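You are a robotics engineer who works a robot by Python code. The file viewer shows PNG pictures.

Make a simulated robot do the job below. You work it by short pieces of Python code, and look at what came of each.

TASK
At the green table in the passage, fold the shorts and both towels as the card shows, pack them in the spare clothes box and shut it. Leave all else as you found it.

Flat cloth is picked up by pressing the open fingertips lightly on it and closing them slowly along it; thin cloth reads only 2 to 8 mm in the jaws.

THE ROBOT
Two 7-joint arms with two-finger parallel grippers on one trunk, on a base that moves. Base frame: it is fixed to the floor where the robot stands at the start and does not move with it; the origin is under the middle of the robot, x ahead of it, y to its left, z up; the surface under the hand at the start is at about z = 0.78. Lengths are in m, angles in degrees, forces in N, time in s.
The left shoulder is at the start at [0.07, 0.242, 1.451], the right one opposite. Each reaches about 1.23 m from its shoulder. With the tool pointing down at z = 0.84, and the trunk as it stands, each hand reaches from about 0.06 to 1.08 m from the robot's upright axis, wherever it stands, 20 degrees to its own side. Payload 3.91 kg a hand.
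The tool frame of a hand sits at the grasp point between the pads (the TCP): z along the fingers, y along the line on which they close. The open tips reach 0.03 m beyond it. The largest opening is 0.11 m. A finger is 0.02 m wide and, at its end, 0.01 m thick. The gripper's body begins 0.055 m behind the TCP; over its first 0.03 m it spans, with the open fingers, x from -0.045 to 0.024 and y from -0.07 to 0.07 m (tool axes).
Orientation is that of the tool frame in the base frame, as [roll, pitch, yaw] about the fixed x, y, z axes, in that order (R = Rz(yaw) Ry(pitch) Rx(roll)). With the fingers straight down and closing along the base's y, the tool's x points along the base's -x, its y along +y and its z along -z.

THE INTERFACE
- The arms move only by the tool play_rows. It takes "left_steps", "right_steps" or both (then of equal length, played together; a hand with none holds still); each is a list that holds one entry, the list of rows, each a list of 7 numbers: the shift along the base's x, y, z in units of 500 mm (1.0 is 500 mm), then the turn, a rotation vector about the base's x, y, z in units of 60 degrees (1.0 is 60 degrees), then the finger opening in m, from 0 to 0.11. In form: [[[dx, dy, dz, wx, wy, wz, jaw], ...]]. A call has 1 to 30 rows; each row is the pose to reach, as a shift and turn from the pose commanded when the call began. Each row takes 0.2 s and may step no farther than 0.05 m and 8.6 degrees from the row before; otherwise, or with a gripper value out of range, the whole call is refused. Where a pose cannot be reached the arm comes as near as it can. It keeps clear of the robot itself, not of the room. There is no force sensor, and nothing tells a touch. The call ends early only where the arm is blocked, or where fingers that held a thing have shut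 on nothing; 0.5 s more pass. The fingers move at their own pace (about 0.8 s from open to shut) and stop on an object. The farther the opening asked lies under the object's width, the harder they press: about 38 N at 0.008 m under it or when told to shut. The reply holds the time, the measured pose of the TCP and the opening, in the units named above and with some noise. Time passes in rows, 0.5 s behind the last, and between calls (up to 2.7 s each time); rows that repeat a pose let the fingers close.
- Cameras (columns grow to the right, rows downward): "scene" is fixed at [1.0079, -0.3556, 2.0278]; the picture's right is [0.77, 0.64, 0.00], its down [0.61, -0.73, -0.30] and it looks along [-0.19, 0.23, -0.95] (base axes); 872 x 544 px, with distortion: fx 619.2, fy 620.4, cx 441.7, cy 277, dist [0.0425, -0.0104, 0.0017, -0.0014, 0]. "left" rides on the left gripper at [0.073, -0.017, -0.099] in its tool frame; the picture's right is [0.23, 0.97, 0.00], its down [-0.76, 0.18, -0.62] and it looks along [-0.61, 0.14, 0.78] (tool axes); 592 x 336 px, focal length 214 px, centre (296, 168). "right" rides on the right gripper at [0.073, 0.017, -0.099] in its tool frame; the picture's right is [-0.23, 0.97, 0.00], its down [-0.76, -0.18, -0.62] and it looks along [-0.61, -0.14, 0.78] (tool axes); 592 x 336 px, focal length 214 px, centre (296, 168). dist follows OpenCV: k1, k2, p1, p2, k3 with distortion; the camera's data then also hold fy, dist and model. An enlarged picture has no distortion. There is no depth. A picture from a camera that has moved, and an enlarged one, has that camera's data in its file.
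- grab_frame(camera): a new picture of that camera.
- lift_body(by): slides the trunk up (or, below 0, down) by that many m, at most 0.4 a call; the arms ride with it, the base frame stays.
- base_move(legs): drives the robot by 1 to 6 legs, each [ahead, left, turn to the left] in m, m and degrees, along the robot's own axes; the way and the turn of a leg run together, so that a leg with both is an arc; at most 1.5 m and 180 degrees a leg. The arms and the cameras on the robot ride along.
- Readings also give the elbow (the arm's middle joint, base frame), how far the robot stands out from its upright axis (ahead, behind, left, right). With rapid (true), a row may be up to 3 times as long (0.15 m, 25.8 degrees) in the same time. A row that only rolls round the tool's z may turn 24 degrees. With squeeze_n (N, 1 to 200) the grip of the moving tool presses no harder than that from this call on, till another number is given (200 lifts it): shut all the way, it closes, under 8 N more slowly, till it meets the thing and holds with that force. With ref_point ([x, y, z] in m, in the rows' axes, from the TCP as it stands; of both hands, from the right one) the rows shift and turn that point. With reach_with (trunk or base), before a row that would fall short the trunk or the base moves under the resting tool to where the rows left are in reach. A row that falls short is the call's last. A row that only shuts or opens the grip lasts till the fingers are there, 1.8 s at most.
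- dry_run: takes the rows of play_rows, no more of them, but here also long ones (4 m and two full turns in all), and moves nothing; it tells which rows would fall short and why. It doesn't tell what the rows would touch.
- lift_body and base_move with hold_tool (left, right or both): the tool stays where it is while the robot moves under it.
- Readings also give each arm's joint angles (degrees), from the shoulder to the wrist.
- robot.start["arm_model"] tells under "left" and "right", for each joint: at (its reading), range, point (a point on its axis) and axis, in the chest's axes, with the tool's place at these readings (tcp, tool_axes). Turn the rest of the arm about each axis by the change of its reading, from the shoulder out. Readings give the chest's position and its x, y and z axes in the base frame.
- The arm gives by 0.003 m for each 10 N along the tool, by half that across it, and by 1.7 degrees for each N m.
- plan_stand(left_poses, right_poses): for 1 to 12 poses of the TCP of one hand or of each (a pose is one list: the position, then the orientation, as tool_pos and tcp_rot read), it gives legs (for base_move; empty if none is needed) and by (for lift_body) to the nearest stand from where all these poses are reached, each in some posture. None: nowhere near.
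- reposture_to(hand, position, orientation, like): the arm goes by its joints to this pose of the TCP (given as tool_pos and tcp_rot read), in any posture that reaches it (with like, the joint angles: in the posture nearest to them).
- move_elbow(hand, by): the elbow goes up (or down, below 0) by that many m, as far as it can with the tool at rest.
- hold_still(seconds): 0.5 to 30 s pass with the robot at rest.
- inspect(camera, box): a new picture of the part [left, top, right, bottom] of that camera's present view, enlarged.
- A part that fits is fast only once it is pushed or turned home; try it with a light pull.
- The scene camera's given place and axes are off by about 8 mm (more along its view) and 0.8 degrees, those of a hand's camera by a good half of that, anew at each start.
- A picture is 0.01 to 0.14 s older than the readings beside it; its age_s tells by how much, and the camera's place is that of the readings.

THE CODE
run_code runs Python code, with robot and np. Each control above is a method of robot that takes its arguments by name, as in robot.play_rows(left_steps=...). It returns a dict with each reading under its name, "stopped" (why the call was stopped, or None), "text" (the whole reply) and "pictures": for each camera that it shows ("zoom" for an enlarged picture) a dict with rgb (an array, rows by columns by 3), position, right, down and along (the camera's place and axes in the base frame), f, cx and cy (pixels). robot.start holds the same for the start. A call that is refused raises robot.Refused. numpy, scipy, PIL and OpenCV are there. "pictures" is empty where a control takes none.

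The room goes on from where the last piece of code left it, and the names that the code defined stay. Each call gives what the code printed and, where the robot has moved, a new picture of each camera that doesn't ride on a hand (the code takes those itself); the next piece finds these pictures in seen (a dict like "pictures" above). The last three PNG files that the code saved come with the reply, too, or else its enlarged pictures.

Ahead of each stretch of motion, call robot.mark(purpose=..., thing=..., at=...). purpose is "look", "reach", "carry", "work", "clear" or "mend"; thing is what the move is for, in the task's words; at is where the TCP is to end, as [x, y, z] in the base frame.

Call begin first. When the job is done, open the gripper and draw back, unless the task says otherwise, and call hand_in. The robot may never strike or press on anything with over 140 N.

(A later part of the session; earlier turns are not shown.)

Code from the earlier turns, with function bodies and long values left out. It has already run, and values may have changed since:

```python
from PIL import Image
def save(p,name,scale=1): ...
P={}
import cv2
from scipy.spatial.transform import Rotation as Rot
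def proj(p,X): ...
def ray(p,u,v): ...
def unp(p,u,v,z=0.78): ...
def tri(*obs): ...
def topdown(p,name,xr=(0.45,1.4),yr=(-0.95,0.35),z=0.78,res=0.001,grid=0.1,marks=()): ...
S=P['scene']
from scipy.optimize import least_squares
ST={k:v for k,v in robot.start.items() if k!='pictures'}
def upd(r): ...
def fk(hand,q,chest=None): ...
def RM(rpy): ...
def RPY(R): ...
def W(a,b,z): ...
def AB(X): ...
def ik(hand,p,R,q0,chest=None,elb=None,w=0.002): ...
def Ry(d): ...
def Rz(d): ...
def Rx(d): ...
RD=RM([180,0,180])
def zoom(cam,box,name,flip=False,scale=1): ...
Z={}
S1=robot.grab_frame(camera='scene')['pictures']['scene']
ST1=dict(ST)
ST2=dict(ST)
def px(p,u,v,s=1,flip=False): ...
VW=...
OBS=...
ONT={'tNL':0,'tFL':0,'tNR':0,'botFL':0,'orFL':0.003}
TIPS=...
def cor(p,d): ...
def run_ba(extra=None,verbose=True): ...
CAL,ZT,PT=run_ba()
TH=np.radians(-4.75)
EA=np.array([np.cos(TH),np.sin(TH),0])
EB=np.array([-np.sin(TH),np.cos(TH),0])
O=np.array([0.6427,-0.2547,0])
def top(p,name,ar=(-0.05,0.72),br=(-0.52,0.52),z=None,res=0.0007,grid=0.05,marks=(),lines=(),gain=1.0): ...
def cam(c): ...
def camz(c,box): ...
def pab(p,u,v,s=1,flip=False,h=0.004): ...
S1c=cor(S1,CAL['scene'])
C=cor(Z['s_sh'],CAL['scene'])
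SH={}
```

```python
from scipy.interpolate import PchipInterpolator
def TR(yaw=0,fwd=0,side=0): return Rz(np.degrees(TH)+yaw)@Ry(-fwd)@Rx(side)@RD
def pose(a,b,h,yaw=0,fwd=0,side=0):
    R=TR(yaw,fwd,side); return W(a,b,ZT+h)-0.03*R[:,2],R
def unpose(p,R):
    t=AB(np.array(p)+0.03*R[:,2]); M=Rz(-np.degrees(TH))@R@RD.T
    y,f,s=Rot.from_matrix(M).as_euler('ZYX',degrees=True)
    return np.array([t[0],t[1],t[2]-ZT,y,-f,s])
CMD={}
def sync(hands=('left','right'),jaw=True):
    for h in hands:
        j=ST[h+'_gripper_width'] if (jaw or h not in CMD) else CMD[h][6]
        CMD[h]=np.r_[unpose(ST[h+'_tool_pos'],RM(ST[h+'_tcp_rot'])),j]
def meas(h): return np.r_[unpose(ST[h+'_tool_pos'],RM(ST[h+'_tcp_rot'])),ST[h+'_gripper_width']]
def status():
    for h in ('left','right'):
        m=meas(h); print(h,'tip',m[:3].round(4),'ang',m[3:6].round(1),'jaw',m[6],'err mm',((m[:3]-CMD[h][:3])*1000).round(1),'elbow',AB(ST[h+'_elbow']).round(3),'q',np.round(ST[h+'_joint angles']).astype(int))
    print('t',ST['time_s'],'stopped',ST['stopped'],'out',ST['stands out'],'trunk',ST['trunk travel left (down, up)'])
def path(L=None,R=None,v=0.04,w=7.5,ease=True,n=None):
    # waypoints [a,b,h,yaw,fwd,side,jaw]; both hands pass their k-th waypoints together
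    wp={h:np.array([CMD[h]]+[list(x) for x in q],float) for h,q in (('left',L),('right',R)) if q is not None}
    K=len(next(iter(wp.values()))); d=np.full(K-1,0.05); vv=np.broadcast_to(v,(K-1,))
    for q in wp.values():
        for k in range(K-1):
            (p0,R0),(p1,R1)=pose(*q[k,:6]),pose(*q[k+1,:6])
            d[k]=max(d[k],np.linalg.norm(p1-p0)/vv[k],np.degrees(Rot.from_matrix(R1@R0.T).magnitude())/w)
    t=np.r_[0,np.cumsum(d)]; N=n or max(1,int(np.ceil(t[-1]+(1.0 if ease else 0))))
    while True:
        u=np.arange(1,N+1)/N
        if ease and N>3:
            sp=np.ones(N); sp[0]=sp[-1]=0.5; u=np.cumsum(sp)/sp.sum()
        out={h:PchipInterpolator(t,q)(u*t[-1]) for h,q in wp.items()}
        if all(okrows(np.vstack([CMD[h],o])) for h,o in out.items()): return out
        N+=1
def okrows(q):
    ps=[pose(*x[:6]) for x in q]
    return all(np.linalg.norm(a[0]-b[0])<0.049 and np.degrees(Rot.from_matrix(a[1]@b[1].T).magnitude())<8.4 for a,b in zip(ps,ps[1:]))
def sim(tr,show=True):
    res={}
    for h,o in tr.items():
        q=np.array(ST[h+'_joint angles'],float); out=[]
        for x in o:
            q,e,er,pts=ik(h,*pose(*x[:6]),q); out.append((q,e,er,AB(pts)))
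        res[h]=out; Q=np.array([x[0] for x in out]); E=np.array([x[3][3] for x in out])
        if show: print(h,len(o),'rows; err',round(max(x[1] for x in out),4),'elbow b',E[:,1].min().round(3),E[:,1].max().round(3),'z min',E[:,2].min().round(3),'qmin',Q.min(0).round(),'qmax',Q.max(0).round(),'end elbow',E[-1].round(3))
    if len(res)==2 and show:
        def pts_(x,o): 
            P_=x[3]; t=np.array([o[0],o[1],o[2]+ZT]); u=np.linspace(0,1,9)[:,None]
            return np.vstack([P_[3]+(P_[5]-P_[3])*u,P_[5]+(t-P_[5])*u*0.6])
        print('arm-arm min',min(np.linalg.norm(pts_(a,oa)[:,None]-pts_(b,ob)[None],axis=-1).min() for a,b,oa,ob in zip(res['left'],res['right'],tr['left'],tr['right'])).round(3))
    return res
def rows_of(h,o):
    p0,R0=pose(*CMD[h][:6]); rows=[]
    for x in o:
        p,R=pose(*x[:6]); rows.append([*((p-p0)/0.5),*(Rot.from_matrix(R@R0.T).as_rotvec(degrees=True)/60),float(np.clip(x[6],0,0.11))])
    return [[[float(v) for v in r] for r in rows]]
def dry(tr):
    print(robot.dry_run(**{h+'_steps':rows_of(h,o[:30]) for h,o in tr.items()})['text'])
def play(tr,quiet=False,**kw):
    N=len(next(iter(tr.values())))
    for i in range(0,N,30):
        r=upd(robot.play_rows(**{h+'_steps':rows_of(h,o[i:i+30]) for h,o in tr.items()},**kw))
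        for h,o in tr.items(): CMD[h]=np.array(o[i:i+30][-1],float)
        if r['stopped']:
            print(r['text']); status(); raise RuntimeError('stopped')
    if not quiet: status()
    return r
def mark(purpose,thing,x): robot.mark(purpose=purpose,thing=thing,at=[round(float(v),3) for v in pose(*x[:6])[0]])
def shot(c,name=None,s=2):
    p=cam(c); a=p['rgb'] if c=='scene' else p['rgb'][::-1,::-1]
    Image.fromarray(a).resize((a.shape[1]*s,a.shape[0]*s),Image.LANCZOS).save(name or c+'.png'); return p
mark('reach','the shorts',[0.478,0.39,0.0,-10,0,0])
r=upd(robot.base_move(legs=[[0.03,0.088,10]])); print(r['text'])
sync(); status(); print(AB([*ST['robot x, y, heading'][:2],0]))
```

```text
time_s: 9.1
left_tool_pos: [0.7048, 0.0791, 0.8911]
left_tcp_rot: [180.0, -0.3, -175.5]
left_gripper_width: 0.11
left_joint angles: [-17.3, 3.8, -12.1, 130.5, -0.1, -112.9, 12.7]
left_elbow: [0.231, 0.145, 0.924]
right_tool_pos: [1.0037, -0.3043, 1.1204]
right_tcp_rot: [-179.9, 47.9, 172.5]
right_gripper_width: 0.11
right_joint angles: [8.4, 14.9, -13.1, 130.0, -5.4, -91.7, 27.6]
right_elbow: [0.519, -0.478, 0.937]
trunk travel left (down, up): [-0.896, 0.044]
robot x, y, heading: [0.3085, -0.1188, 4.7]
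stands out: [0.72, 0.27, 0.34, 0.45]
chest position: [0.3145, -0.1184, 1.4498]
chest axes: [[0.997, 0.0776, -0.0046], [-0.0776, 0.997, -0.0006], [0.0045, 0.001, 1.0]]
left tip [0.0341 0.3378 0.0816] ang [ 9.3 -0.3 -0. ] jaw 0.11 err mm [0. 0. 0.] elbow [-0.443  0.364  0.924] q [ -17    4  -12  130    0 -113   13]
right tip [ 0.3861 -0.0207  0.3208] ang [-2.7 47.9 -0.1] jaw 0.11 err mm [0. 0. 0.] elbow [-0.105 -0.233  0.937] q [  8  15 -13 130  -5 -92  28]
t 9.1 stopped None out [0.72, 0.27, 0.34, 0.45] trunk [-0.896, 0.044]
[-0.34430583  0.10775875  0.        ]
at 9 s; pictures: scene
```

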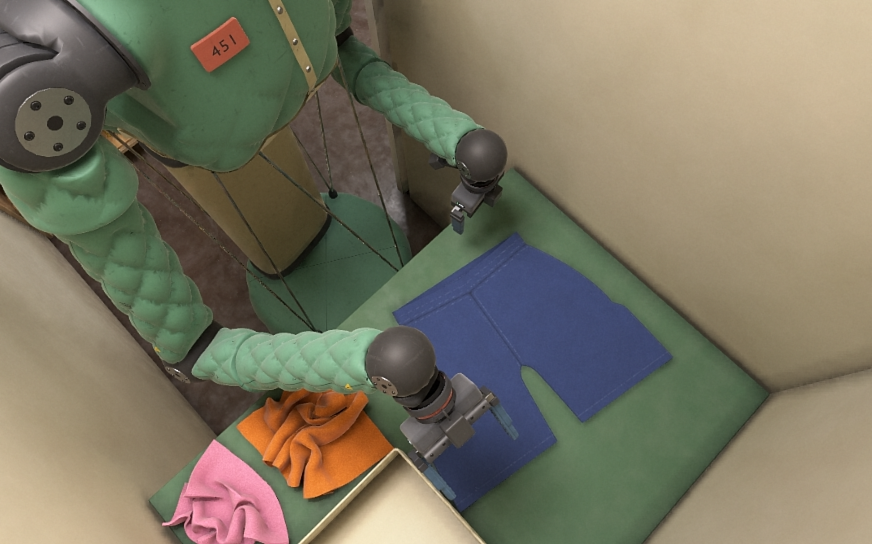

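```python
def frame(o,ang):
    c,s=np.cos(np.radians(ang)),np.sin(np.radians(ang))
    return lambda u,v:[o[0]+u*c-v*s,o[1]+u*s+v*c]
F=frame((0.0843,0.230),-10.3)
gL=[*F(0.020,0.158-0.030+0.022),0.025,-10.3,0,0,0.044]
gR=[*F(0.362,0.2527-0.030+0.022),0.025,-10.3,0,0,0.044]
mL=[0.10,0.36,0.07,-5,0,0,0.06]; mR=[0.46,0.30,0.11,-9,10,0,0.06]
tr=path(L=[mL,gL],R=[mR,gR]); res=sim(tr); print(gL,gR)
E=np.array([x[3][3] for x in res['left']])
if E[:,1].max()<0.41:
    mark('reach','the shorts',gR); play(tr)
    Pl=shot('left'); Pr=shot('right')
```

```text
left 15 rows; err 0.0 elbow b 0.369 0.437 z min 0.913 qmin [ -16.    4.  -14.  116.   -0. -113.   -2.] qmax [  -7.   10.  -12.  130.    8. -107.   12.] end elbow [-0.353  0.437  0.914]
right 15 rows; err 0.0 elbow b -0.215 0.124 z min 0.937 qmin [  10.  -19.  -21.   45.   -9. -102.   28.] qmax [ 39.  14. -14. 127.  -4. -88.  44.] end elbow [0.074 0.124 1.08 ]
arm-arm min 0.177
[np.float64(0.13079803302612328), np.float64(0.37400671138770425), 0.025, -10.3, 0, 0, 0.044] [np.float64(0.48421928577091283), np.float64(0.40603026691021904), 0.025, -10.3, 0, 0, 0.044]
at 9 s; pictures: none, as the robot has not moved
```

```python
mark('reach','the shorts',gR)
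k=9
print([ (x[0].round(0),x[3][3].round(3)) for x in (res['left'][k-1],res['right'][k-1])])
play({h:o[:k] for h,o in tr.items()})
```

```text
[(array([ -10.,    7.,  -13.,  124.,    5., -113.,    4.]), array([-0.385,  0.408,  0.914])), (array([  23.,   -7.,  -21.,   89.,   -8., -101.,   37.]), array([-0.011,  0.003,  0.974]))]
left tip [0.086  0.3546 0.0745] ang [-2.2 -0.  -0.3] jaw 0.068 err mm [-0.6 -0.2  0.6] elbow [-0.391  0.405  0.915] q [ -11    7  -13  126    5 -113    5]
right tip [0.449  0.2439 0.1489] ang [-7.9 16.  -0.1] jaw 0.068 err mm [ 1.6 -1.2 -0.9] elbow [-0.015 -0.001  0.971] q [  23   -8  -21   91   -9 -102   37]
t 12.1 stopped None out [0.83, 0.27, 0.38, 0.32] trunk [-0.896, 0.044]
at 12 s; pictures: scene
```

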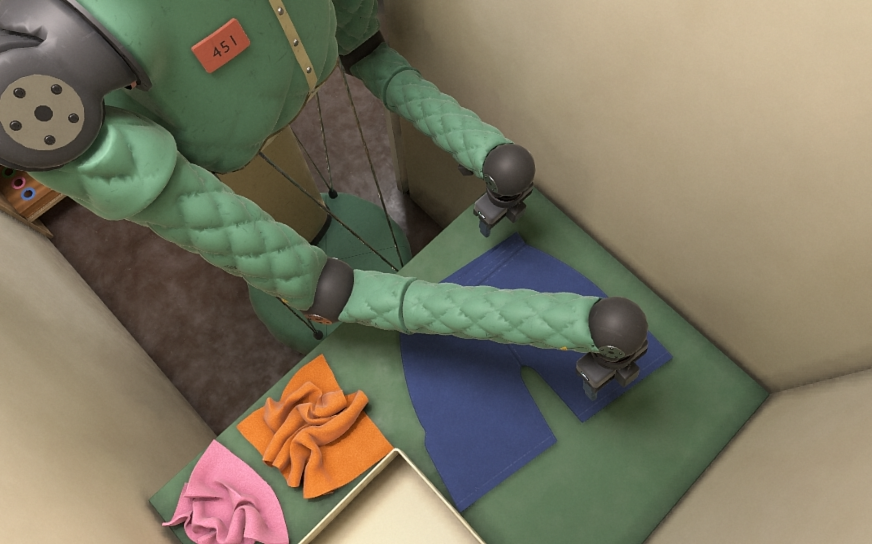

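```python
Sc=cor(S,CAL['scene'])
for n,(u,v) in dict(wallL_floor1=(820,395),wallL_floor2=(888,457),frame=(808,385),wallR1=(105,478),wallR2=(288,705)).items():
    print(n,AB(unp(Sc,u/2-.25,v/2-.25,0)).round(3))
r=upd(robot.move_elbow(hand='left',by=-0.02)); status()
tr=path(L=[gL],R=[gR]); res=sim(tr)
if max(x[3][3][1] for x in res['left'])<0.41:
    play(tr); Pl=shot('left'); Pr=shot('right')
```

```text
wallL_floor1 [-0.403  0.495  0.   ]
wallL_floor2 [-0.233  0.498  0.   ]
frame [-0.432  0.493  0.   ]
wallR1 [-1.153 -0.492  0.   ]
wallR2 [-0.61  -0.506  0.   ]
left tip [0.0859 0.3546 0.0745] ang [-2.2 -0.  -0.3] jaw 0.068 err mm [-0.7 -0.2  0.6] elbow [-0.391  0.405  0.915] q [ -11    7  -13  126    5 -113    5]
right tip [0.4489 0.2438 0.1489] ang [-7.9 16.  -0.1] jaw 0.068 err mm [ 1.5 -1.3 -0.9] elbow [-0.015 -0.001  0.971] q [  23   -8  -21   91   -9 -102   37]
t 12.6 stopped None out [0.83, 0.27, 0.38, 0.32] trunk [-0.896, 0.044]
left 7 rows; err 0.0 elbow b 0.412 0.438 z min 0.913 qmin [ -10.    7.  -14.  116.    5. -112.   -2.] qmax [  -7.   10.  -13.  124.    8. -107.    4.] end elbow [-0.353  0.438  0.913]
right 7 rows; err 0.0 elbow b 0.015 0.125 z min 0.977 qmin [  24.  -19.  -21.   46.   -8. -101.   38.] qmax [ 39.  -9. -16.  87.  -4. -88.  44.] end elbow [0.073 0.125 1.078]
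arm-arm min 0.176
at 13 s; pictures: scene
```

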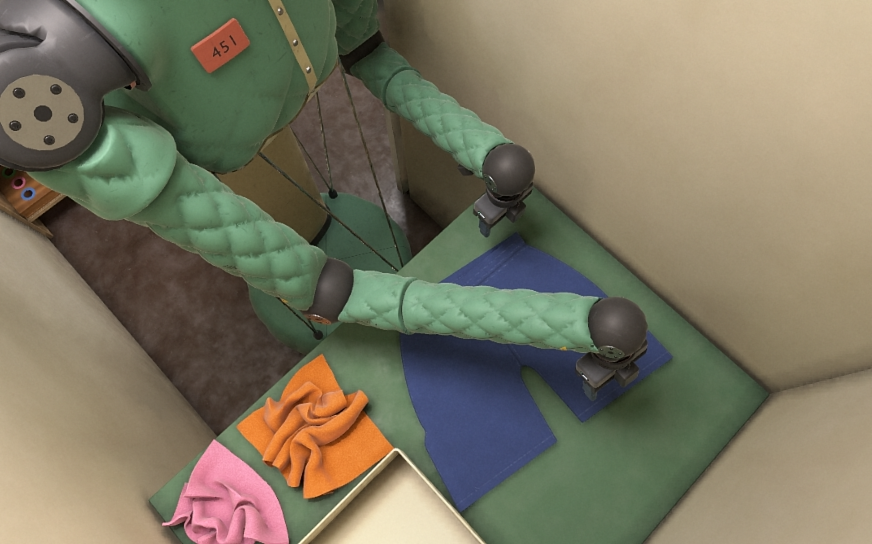

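```python
def chest_after(da,db,dyaw,dz):
    b=np.array([*ST['robot x, y, heading'][:2],0]); cp=np.array(ST['chest position']); ca=np.array(ST['chest axes']).T
    return b+Rz(dyaw)@(cp-b)+da*EA+db*EB+np.array([0,0,dz]), Rz(dyaw)@ca
def simbase(da,db,dyaw,dz,goals,hold=False):
    ch=chest_after(da,db,dyaw,dz); out={}
    for h,gs in goals.items():
        q=np.array(ST[h+'_joint angles'],float)
        if hold:
            p,R,_=fk(h,q)
            for s in np.linspace(.25,1,4): q,e,er,pts=ik(h,p,R,q,chest_after(da*s,db*s,dyaw*s,dz*s))
        p,R,pts=fk(h,q,ch); x0=unpose(p,R); o=[]
        for g in gs:
            for s in np.linspace(.25,1,4):
                q,e,er,pts=ik(h,*pose(*(x0+(np.array(g[:6])-x0)*s)),q,ch)
            x0=np.array(g[:6]); o.append((AB(pts[3]).round(3).tolist(),q.round().astype(int).tolist(),round(e,4)))
        out[h]=o
    return out
for opt in [(0,0,0,0,False),(0,-0.04,0,0,False),(0,-0.04,0,-0.06,False),(0,-0.04,0,-0.06,True),(0,-0.05,5,-0.04,False),(0.01,-0.05,0,-0.08,False),(0.0,-0.06,0,-0.1,True)]:
    print(opt); o=simbase(*opt[:4],{'left':[[0.131,0.374,0,-6,0,0],[0.131,0.38,0.02,-6,0,0]],'right':[[0.484,0.406,0,-10.3,0,0],[0.486,0.42,0.02,-10.3,0,0]]},opt[4])
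    for h in o: print('  ',h,o[h])
```

```text
(0, 0, 0, 0, False)
   left [([-0.359, 0.426, 0.912], [-7, 8, -13, 114, 6, -104, 1], np.float64(0.0)), ([-0.355, 0.43, 0.912], [-7, 9, -12, 115, 7, -107, 0], np.float64(0.0))]
   right [([0.077, 0.126, 1.081], [39, -19, -16, 42, -4, -85, 45], np.float64(0.0)), ([0.081, 0.135, 1.09], [41, -20, -16, 42, -4, -86, 45], np.float64(0.0))]
(0, -0.04, 0, 0, False)
   left [([-0.361, 0.407, 0.915], [-7, 10, -10, 113, 9, -104, -2], np.float64(0.0)), ([-0.358, 0.411, 0.916], [-7, 11, -9, 115, 10, -106, -2], np.float64(0.0))]
   right [([0.095, 0.114, 1.118], [44, -22, -16, 32, -4, -81, 47], np.float64(0.0)), ([0.099, 0.121, 1.129], [45, -23, -16, 32, -3, -82, 48], np.float64(0.0))]
(0, -0.04, 0, -0.06, False)
   left [([-0.347, 0.408, 0.854], [-6, 10, -9, 119, 10, -111, -1], np.float64(0.0)), ([-0.341, 0.412, 0.855], [-5, 11, -9, 120, 10, -113, -1], np.float64(0.0))]
   right [([0.082, 0.11, 1.043], [42, -22, -16, 43, -5, -89, 46], np.float64(0.0)), ([0.088, 0.119, 1.055], [43, -23, -16, 43, -4, -90, 47], np.float64(0.0))]
(0, -0.04, 0, -0.06, True)
   left [([-0.328, 0.545, 0.894], [-1, 26, -22, 119, 24, -106, 16], np.float64(0.0)), ([-0.323, 0.55, 0.896], [-1, 26, -21, 120, 25, -108, 16], np.float64(0.0))]
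   right [([0.082, 0.111, 1.043], [42, -22, -16, 43, -5, -89, 46], np.float64(0.0)), ([0.088, 0.119, 1.055], [43, -23, -16, 43, -4, -90, 47], np.float64(0.0))]
(0, -0.05, 5, -0.04, False)
   left [([-0.353, 0.393, 0.873], [-3, 10, -14, 115, 9, -109, -3], np.float64(0.0)), ([-0.347, 0.397, 0.873], [-3, 10, -13, 116, 9, -111, -3], np.float64(0.0))]
   right [([0.087, 0.105, 1.046], [41, -18, -14, 45, -4, -89, 47], np.float64(0.0)), ([0.091, 0.115, 1.057], [42, -19, -14, 45, -4, -90, 48], np.float64(0.0))]
(0.01, -0.05, 0, -0.08, False)
   left [([-0.341, 0.405, 0.836], [-6, 11, -8, 121, 11, -113, -1], np.float64(0.0)), ([-0.334, 0.434, 0.841], [-5, 14, -9, 123, 14, -115, 2], np.float64(0.0))]
   right [([0.084, 0.106, 1.02], [41, -23, -17, 46, -5, -92, 47], np.float64(0.0)), ([0.093, 0.11, 1.032], [43, -23, -19, 46, -3, -93, 48], np.float64(0.0))]
(0.0, -0.06, 0, -0.1, True)
   left [([-0.306, 0.592, 0.89], [3, 34, -25, 122, 33, -106, 23], np.float64(0.0)), ([-0.302, 0.598, 0.894], [3, 34, -24, 123, 34, -108, 23], np.float64(0.0))]
   right [([0.088, 0.1, 1.016], [44, -23, -18, 44, -3, -92, 48], np.float64(0.0)), ([0.099, 0.103, 1.03], [46, -23, -20, 43, -1, -93, 50], np.float64(0.0))]
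at 13 s; pictures: none, as the robot has not moved
```

```python
r=upd(robot.base_move(legs=[[-0.008,-0.056,5]])); sync(); status(); print(AB([*ST['robot x, y, heading'][:2],0]))
gL[3]=-7
tr=path(L=[gL],R=[gR]); res=sim(tr)
if max(x[3][3][1] for x in res['left'])<0.408:
    play(tr); Pl=shot('left'); Pr=shot('right')
```

```text
left tip [0.0668 0.3338 0.0748] ang [ 2.7 -0.   0.2] jaw 0.068 err mm [0. 0. 0.] elbow [-0.413  0.345  0.915] q [ -11    7  -13  126    5 -113    4]
right tip [0.4375 0.2549 0.1491] ang [-3.  15.6  0.1] jaw 0.068 err mm [0. 0. 0.] elbow [-0.001 -0.028  0.971] q [  23   -8  -21   91   -9 -102   37]
t 14.2 stopped None out [0.83, 0.27, 0.38, 0.32] trunk [-0.895, 0.045]
[-0.34078192  0.04965099  0.        ]
left 7 rows; err 0.0 elbow b 0.351 0.391 z min 0.913 qmin [ -10.    7.  -13.  114.    5. -112.   -4.] qmax [  -4.   10.  -13.  124.    9. -107.    4.] end elbow [-0.357  0.391  0.914]
right 7 rows; err 0.0 elbow b -0.014 0.102 z min 0.978 qmin [  24.  -19.  -20.   42.   -8. -101.   38.] qmax [ 41.  -9. -14.  87.  -4. -87.  48.] end elbow [0.092 0.102 1.091]
arm-arm min 0.196
left tip [0.1301 0.3735 0.0251] ang [-6.9  0.1  0. ] jaw 0.043 err mm [-0.7 -0.5  0.1] elbow [-0.364  0.388  0.916] q [  -5   11  -13  115    9 -107   -4]
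right tip [0.4835 0.4059 0.0246] ang [-10.   -0.   -0.1] jaw 0.043 err mm [-0.7 -0.1 -0.4] elbow [0.105 0.071 1.082] q [ 41 -15 -25  46   6 -88  52]
t 17.1 stopped None out [0.94, 0.27, 0.41, 0.32] trunk [-0.895, 0.045]
at 17 s; pictures: scene, left.png, right.png
```

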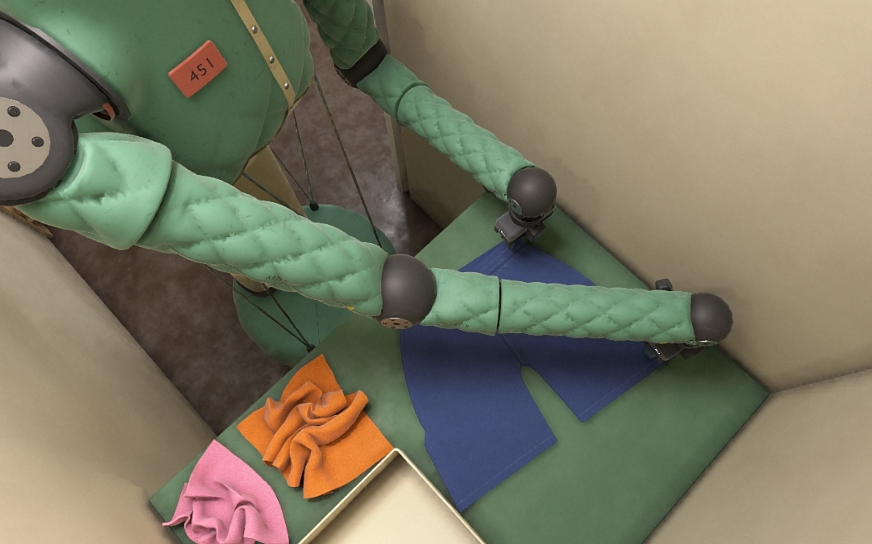

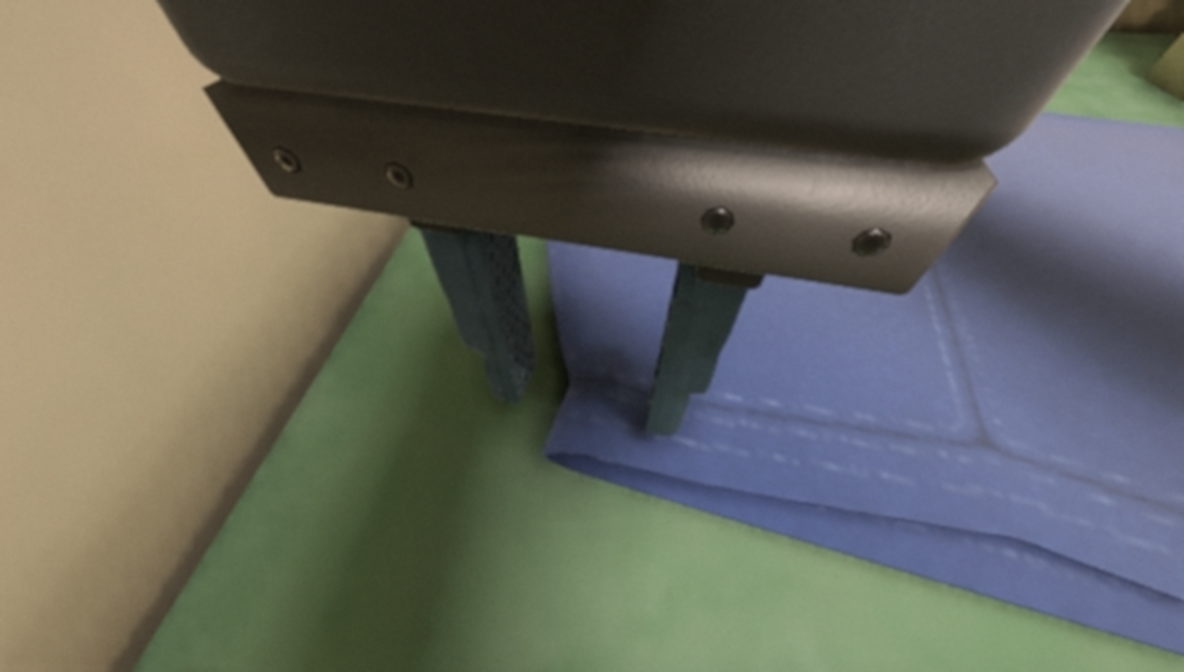

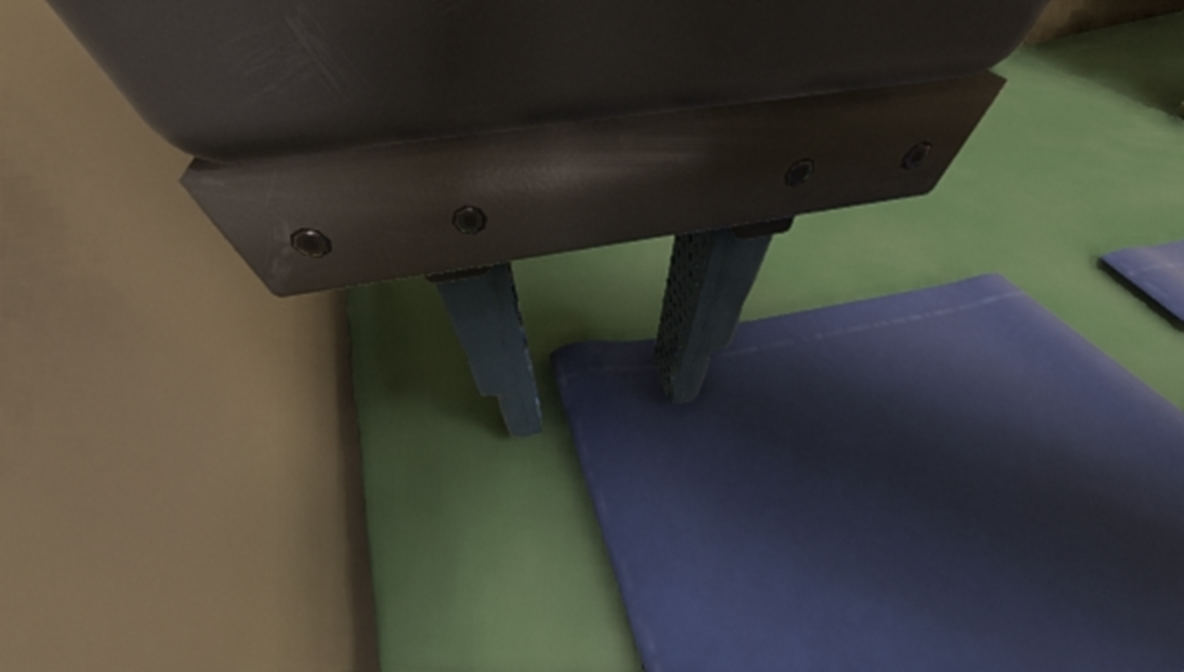

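```python
def mod(x,**k):
    x=np.array(x,float); ix=dict(a=0,b=1,h=2,yaw=3,fwd=4,side=5,jaw=6)
    for n,v in k.items():
        if n[0]=='d' and n[1:] in ix: x[ix[n[1:]]]+=v
        else: x[ix[n]]=v
    return x
tr=path(L=[mod(CMD['left'],h=0.0,side=-2)],R=[mod(CMD['right'],h=0.0,side=-2)],v=0.009)
play(tr)
Zl=cor(zoom('left',[220,80,390,180],'zl.png',True,2),CAL['left']); Zr=cor(zoom('right',[200,80,370,180],'zr.png',True,2),CAL['right'])
```

```text
left tip [0.13   0.3737 0.0021] ang [-6.9 -0.  -2.2] jaw 0.0428 err mm [-0.8 -0.3  2.1] elbow [-0.367  0.385  0.916] q [  -5   10  -12  112   11 -104   -5]
right tip [0.4836 0.406  0.0026] ang [-10.4   0.2  -2. ] jaw 0.0428 err mm [-0.7 -0.   2.6] elbow [0.111 0.081 1.094] q [ 43 -16 -25  40   5 -86  53]
t 18.3 stopped None out [0.94, 0.27, 0.41, 0.32] trunk [-0.895, 0.045]
at 18 s; pictures: scene, zl.png, zr.png
```

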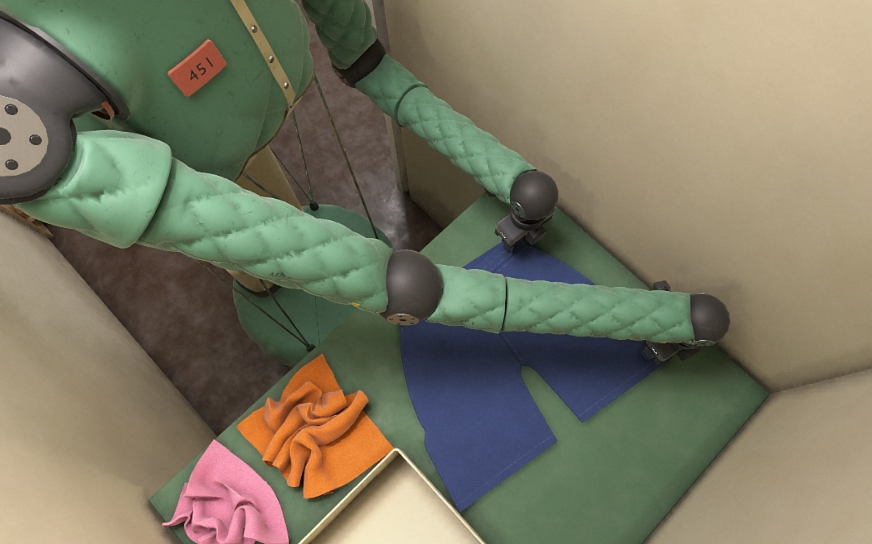

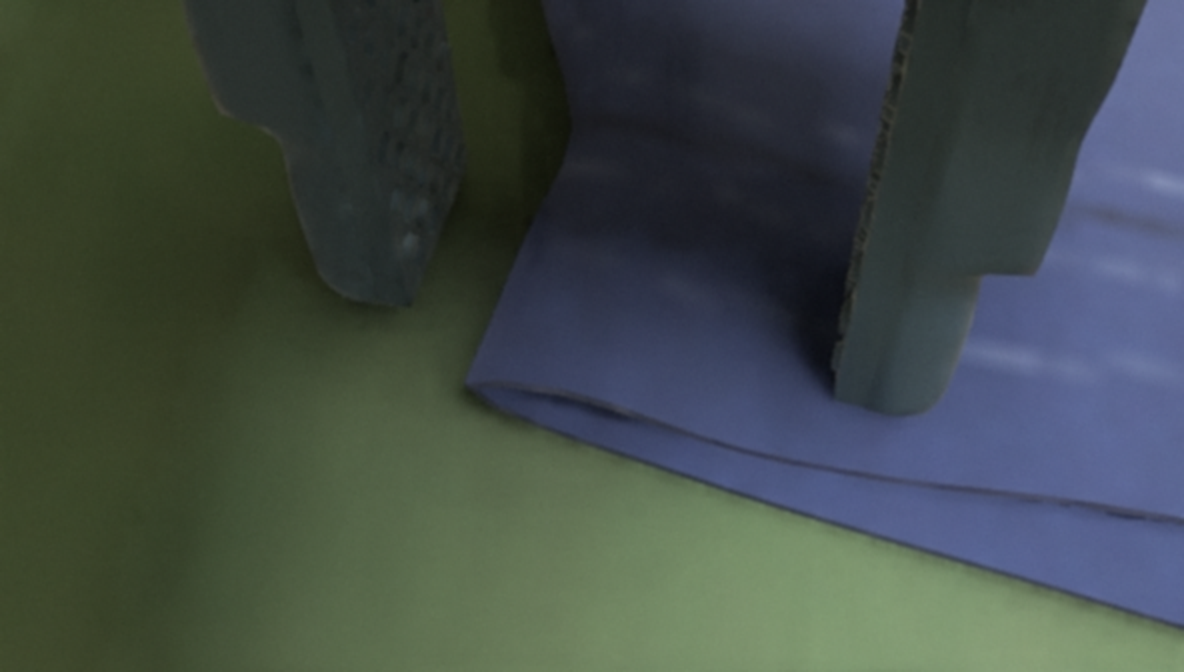

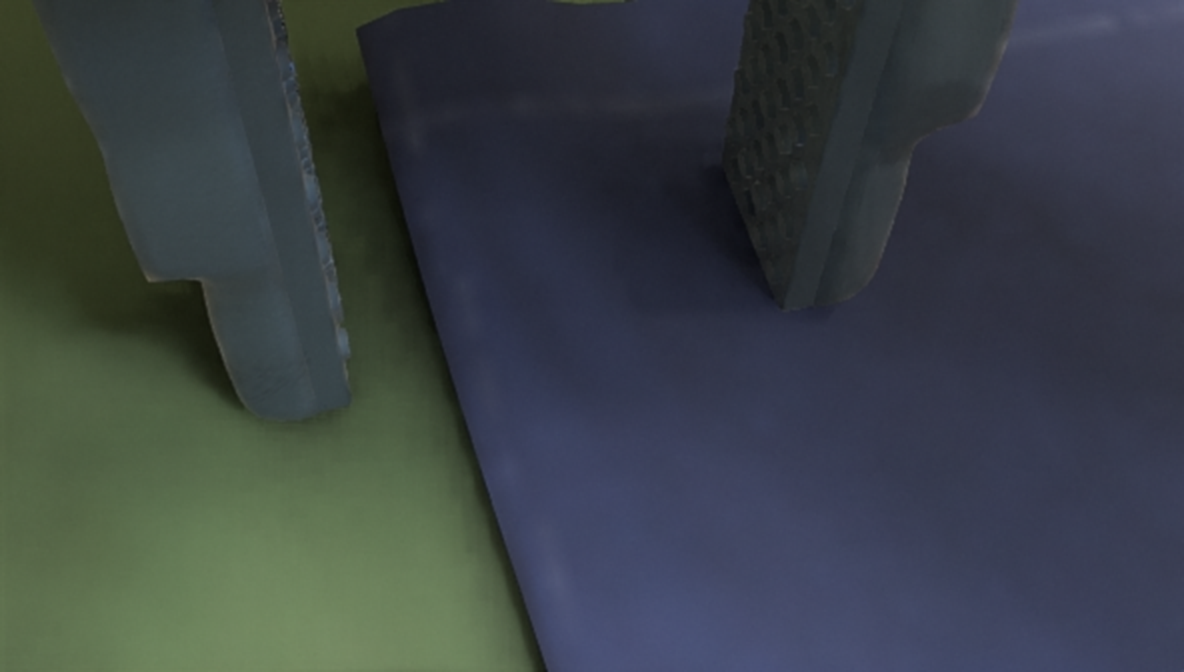

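```python
def ydir(x): return np.array([-np.sin(np.radians(x[3])),np.cos(np.radians(x[3]))])
def closing(h,keep,n=7,jend=0.004,dh=0.0,hold=2):
    # keep=+1: the +y finger stays put; -1: the -y finger; 0: both move
    x0=CMD[h].copy(); j0=x0[6]; out=[]
    js=list(np.linspace(j0,0.012,n)[1:])+[0.0]*hold
    for i,j in enumerate(js):
        x=x0.copy(); x[6]=j; x[:2]+=keep*ydir(x0)*(j0-max(j,jend))/2; x[2]+=dh*min(1,(i+1)/3); out.append(x)
    return np.array(out)
mark('work','the shorts',CMD['right'])
play({'left':closing('left',-1,dh=0.0007),'right':closing('right',-1,dh=0.001)})
Zl=cor(zoom('left',[220,80,390,180],'zl.png',True,2),CAL['left']); Zr=cor(zoom('right',[200,80,370,180],'zr.png',True,2),CAL['right'])
```

```text
left tip [0.1278 0.3542 0.003 ] ang [-6.9  0.2 -2. ] jaw 0.0034 err mm [-0.6 -0.   2.3] elbow [-0.37   0.375  0.914] q [  -6   10  -14  113   10 -104   -4]
right tip [0.4801 0.3871 0.0034] ang [-10.3  -0.   -2. ] jaw 0.0031 err mm [-0.5  0.7  2.4] elbow [0.102 0.063 1.075] q [ 40 -14 -25  45   5 -88  52]
t 20.1 stopped None out [0.94, 0.27, 0.4, 0.32] trunk [-0.895, 0.045]
at 20 s; pictures: scene, zl.png, zr.png
```

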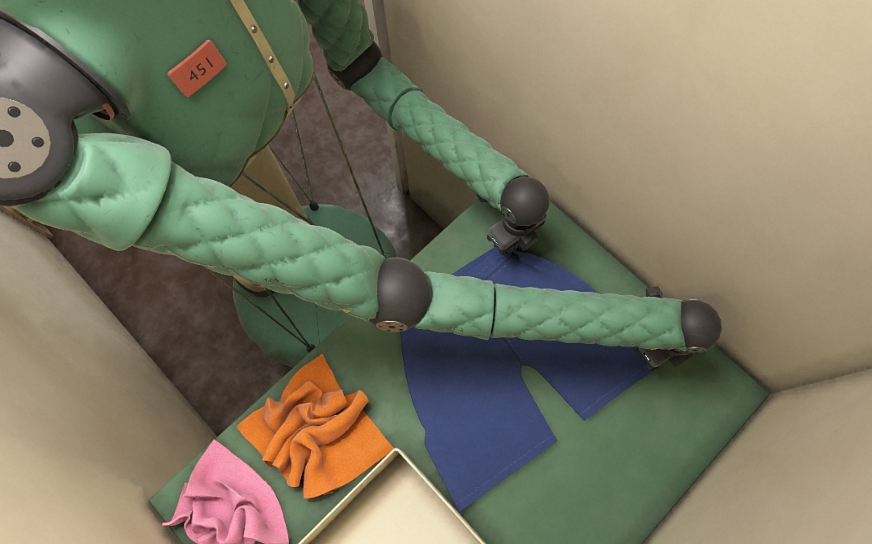

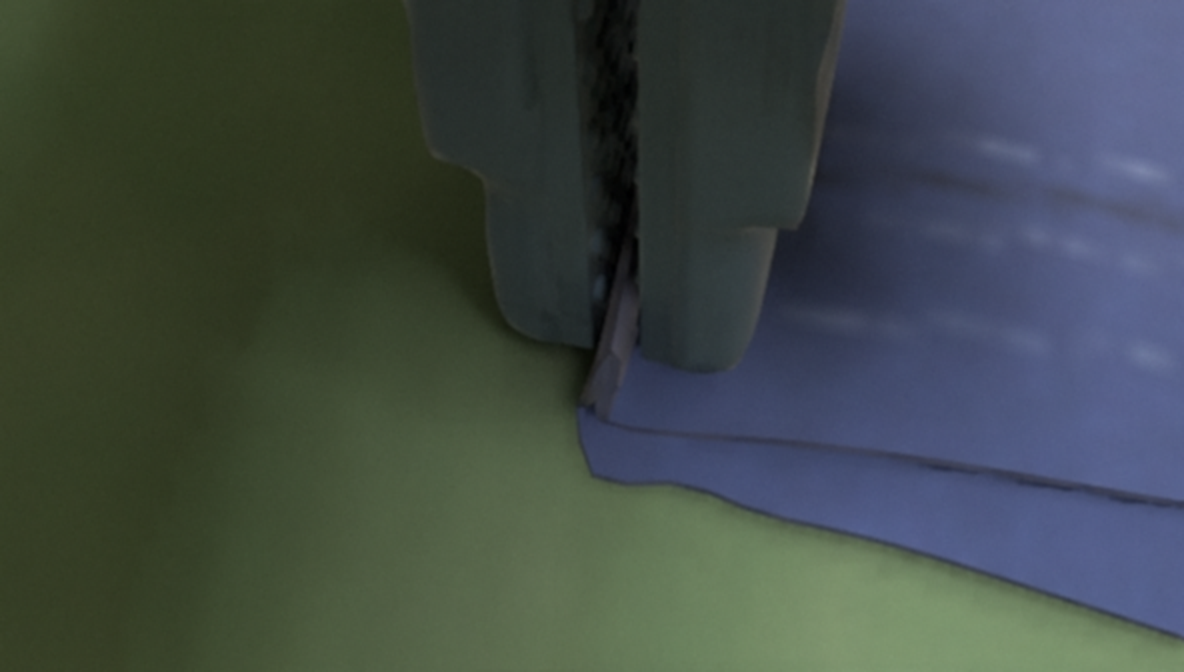

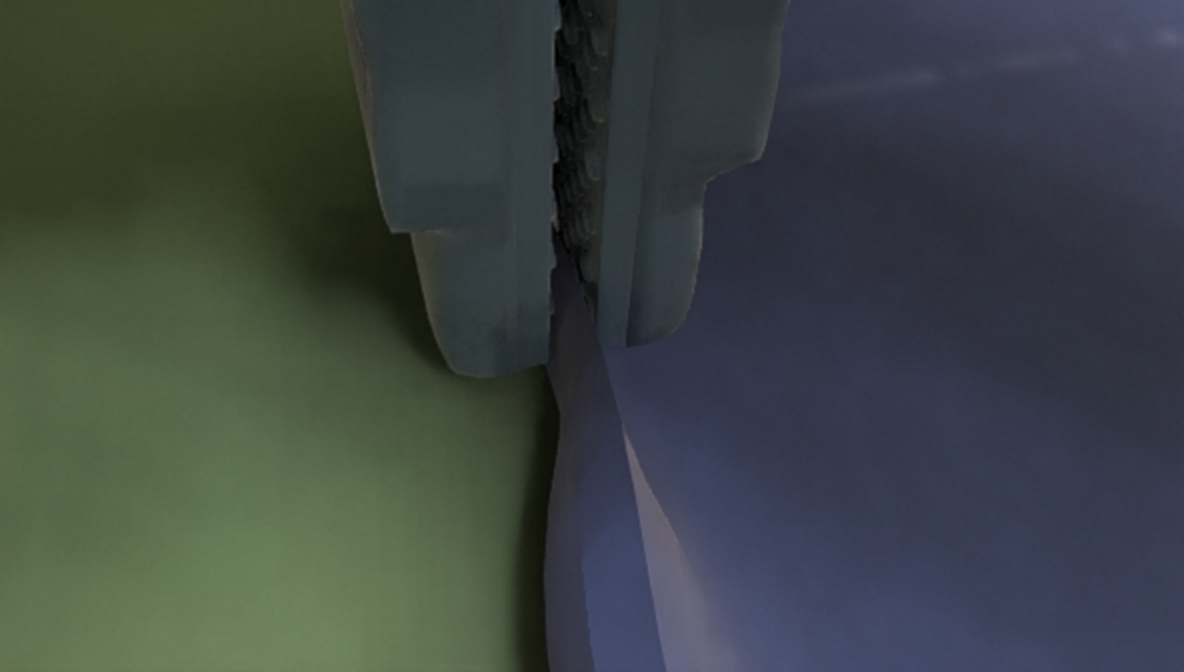

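```python
yd=ydir([0,0,0,-10.3])
def sh(x,d,**k): 
    y=mod(x,**k); y[:2]+=d; return y
L1=sh(CMD['left'],yd*0.004,h=0.015,side=0); R1=sh(CMD['right'],yd*0.004,h=0.015,side=0)
L2=sh(CMD['left'],yd*0.027,h=0.03,side=0); R2=sh(CMD['right'],yd*0.027,h=0.03,side=0)
tr=path(L=[L1,L2],R=[R1,R2],v=0.01); res=sim(tr)
if max(x[3][3][1] for x in res['left'])<0.408:
    play(tr); Pl=shot('left'); Pr=shot('right'); top(cam('scene'),'td.png',br=(-0.2,0.52),gain=1.2)
```

```text
left 6 rows; err 0.0 elbow b 0.381 0.397 z min 0.912 qmin [  -5.    9.  -15.  112.    8. -108.   -4.] qmax [  -4.   11.  -13.  114.   10. -105.   -3.] end elbow [-0.354  0.397  0.914]
right 6 rows; err 0.0 elbow b 0.067 0.085 z min 1.074 qmin [ 40. -15. -24.  42.   5. -88.  51.] qmax [ 43. -14. -24.  45.   6. -87.  52.] end elbow [0.113 0.085 1.094]
arm-arm min 0.209
left tip [0.1326 0.3806 0.0297] ang [-7.1 -0.1 -0.3] jaw 0.0032 err mm [-0.6 -0.1 -0.3] elbow [-0.36   0.393  0.916] q [  -4   11  -13  115   10 -108   -4]
right tip [0.4845 0.4129 0.0302] ang [-10.4  -0.    0.1] jaw 0.0027 err mm [-1.  -0.   0.2] elbow [0.105 0.077 1.086] q [ 42 -15 -24  45   5 -88  52]
t 22.4 stopped None out [0.94, 0.27, 0.42, 0.32] trunk [-0.895, 0.045]
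at 22 s; pictures: scene, left.png, right.png, td.png
```

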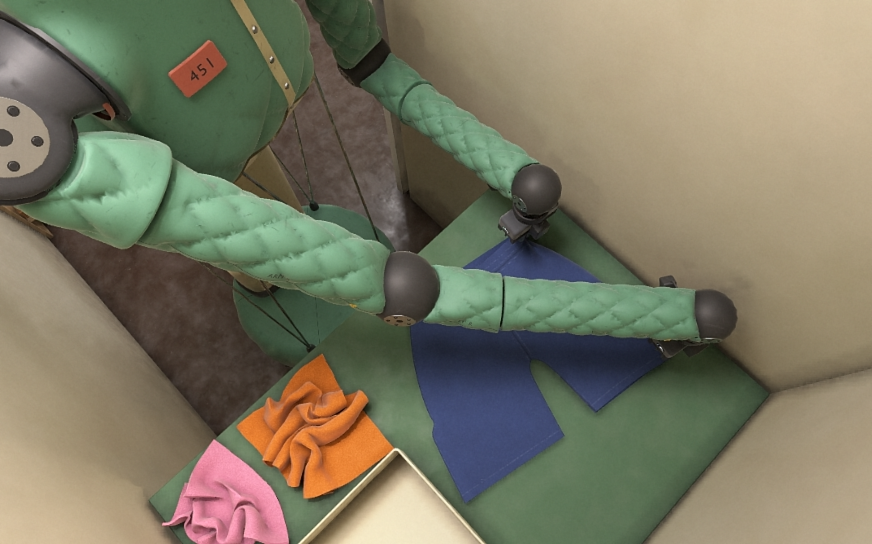

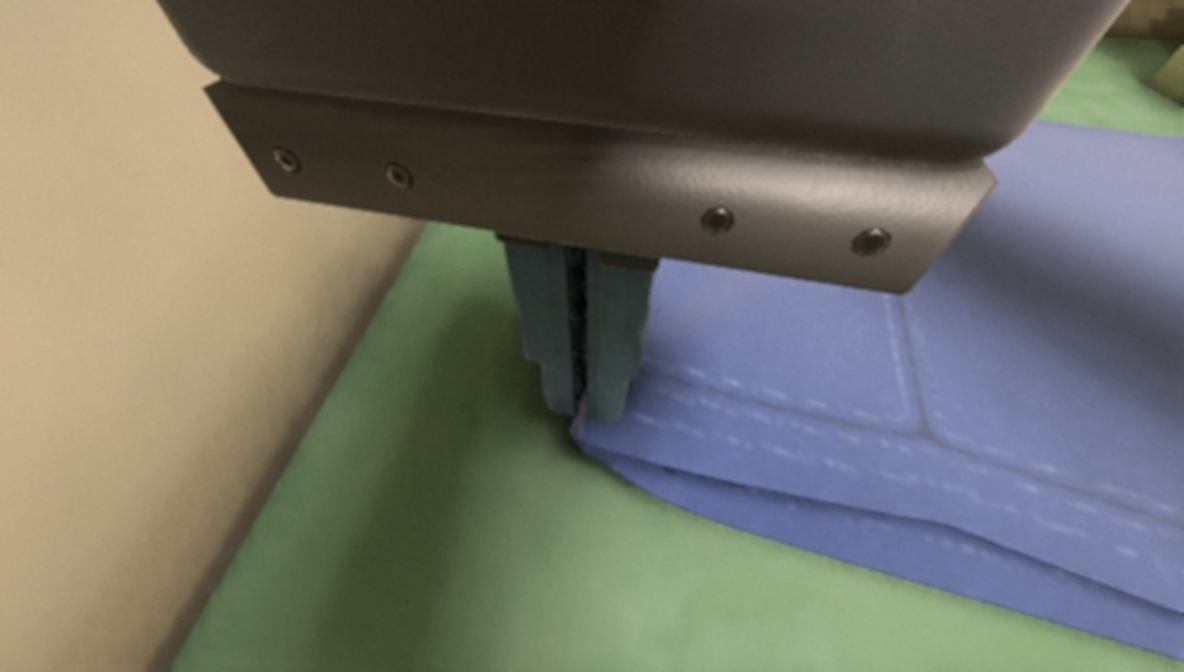

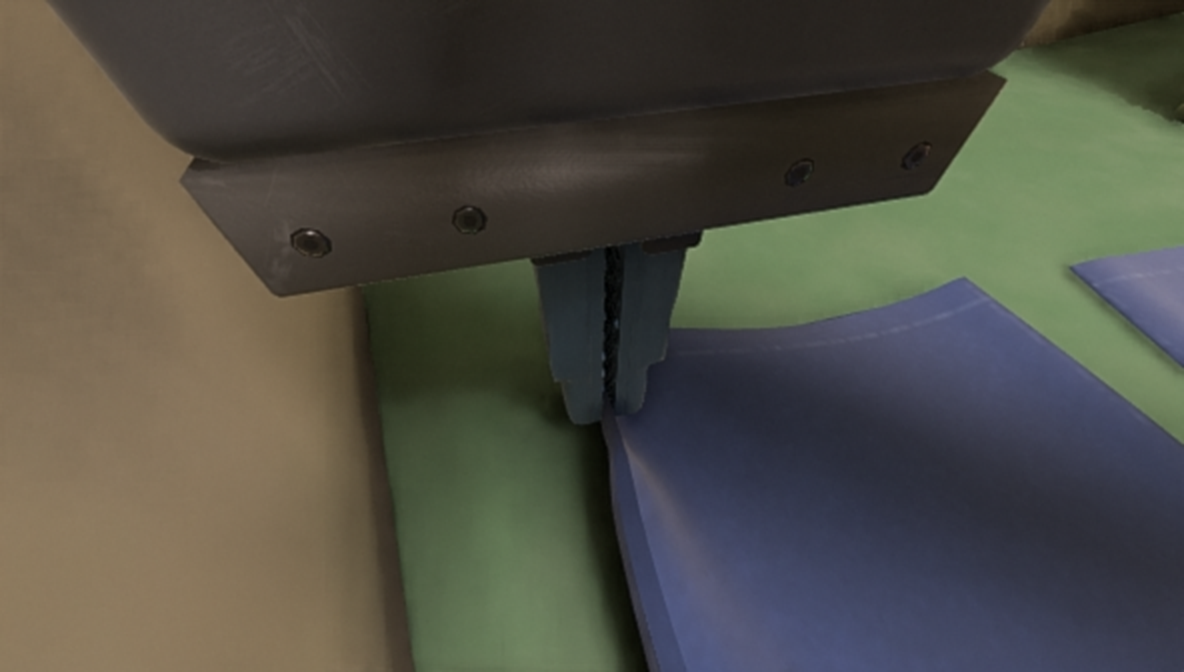

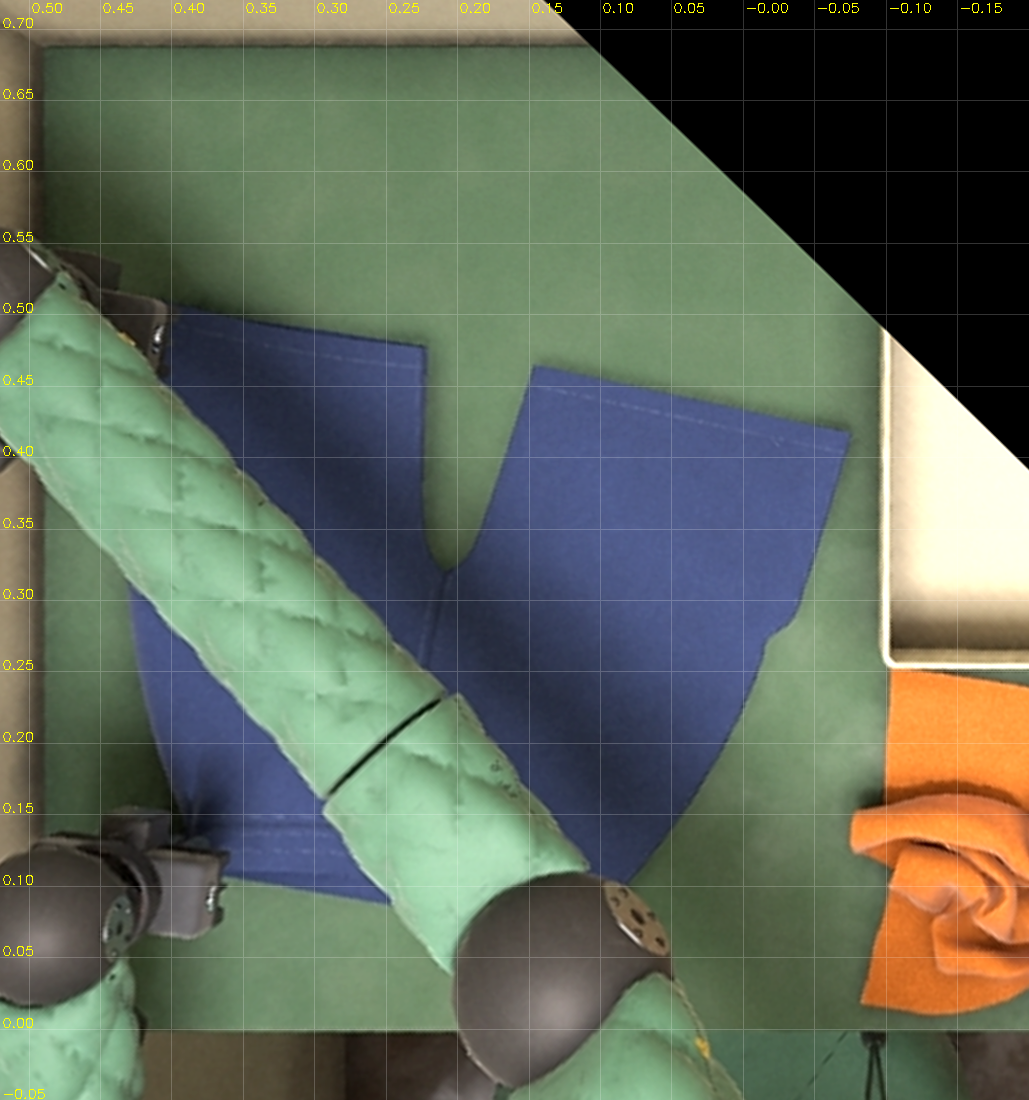

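```python
def arc(x0,x1,hmax,n=9,pw=1.4,pw0=1.8):
    x0=np.array(x0,float); x1=np.array(x1,float); out=[]
    for th in np.linspace(0,np.pi,n+1)[1:]:
        u=0.5*(th/np.pi)+0.5*(1-np.cos(th))/2; s=1-2*u
        x=x0+(x1-x0)*u
        he=x0[2] if s>0 else x1[2]
        x[2]=he+(hmax-he)*(1-abs(s)**(pw0 if s>0 else pw)); out.append(x)
    return out
F=frame((0.088,0.255),-11.7)
eL=[*F(0.021,-0.128),0.014,-15,0,12,0]; eR=[*F(0.361,-0.224),0.015,-11.7,0,0,0]
aL=arc(CMD['left'],eL,0.115,n=10); aR=arc(CMD['right'],eR,0.195,n=10)
for k,x in enumerate(aL): x[4]=8*np.sin(np.pi*(k+1)/10)
tr=path(L=aL,R=aR,v=0.028); res=sim(tr)
print(max(np.linalg.norm(a[:3]-b[:3]) for a,b in zip(tr['left'],tr['right'])), min(np.linalg.norm(a[:3]-b[:3]) for a,b in zip(tr['left'],tr['right'])))
if max(x[3][3][1] for x in res['left'])<0.408:
    mark('work','the shorts',eR); play(tr); Pl=shot('left'); Pr=shot('right'); top(cam('scene'),'td.png',br=(-0.2,0.52),gain=1.2)
```

```text
left 22 rows; err 0.0 elbow b 0.294 0.396 z min 0.908 qmin [  -8.    2.  -41.  113.  -16. -110.   -4.] qmax [  -4.   11.  -14.  127.    9. -107.    7.] end elbow [-0.371  0.294  0.908]
right 22 rows; err 0.0 elbow b -0.321 0.077 z min 0.973 qmin [  14.  -15.  -29.   46.    6. -115.   48.] qmax [ 41.  23. -21.  97.  27. -89.  57.] end elbow [-0.014 -0.321  0.973]
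arm-arm min 0.215
0.3532944947207641 0.34634643754708827
left tip [0.082  0.1246 0.0141] ang [-15.1  -0.   11.9] jaw 0.0034 err mm [-0.7 -0.8  0.1] elbow [-0.378  0.292  0.91 ] q [  -8    3  -40  114  -16 -107    7]
right tip [ 0.3955 -0.0383  0.0156] ang [-11.6  -0.   -0.4] jaw 0.0027 err mm [-0.6 -0.7  0.6] elbow [-0.009 -0.336  0.977] q [ 14  25 -24  96  28 -99  50]
t 27.3 stopped None out [0.75, 0.27, 0.34, 0.55] trunk [-0.895, 0.045]
at 30 s; pictures: scene, left.png, right.png, td.png
```

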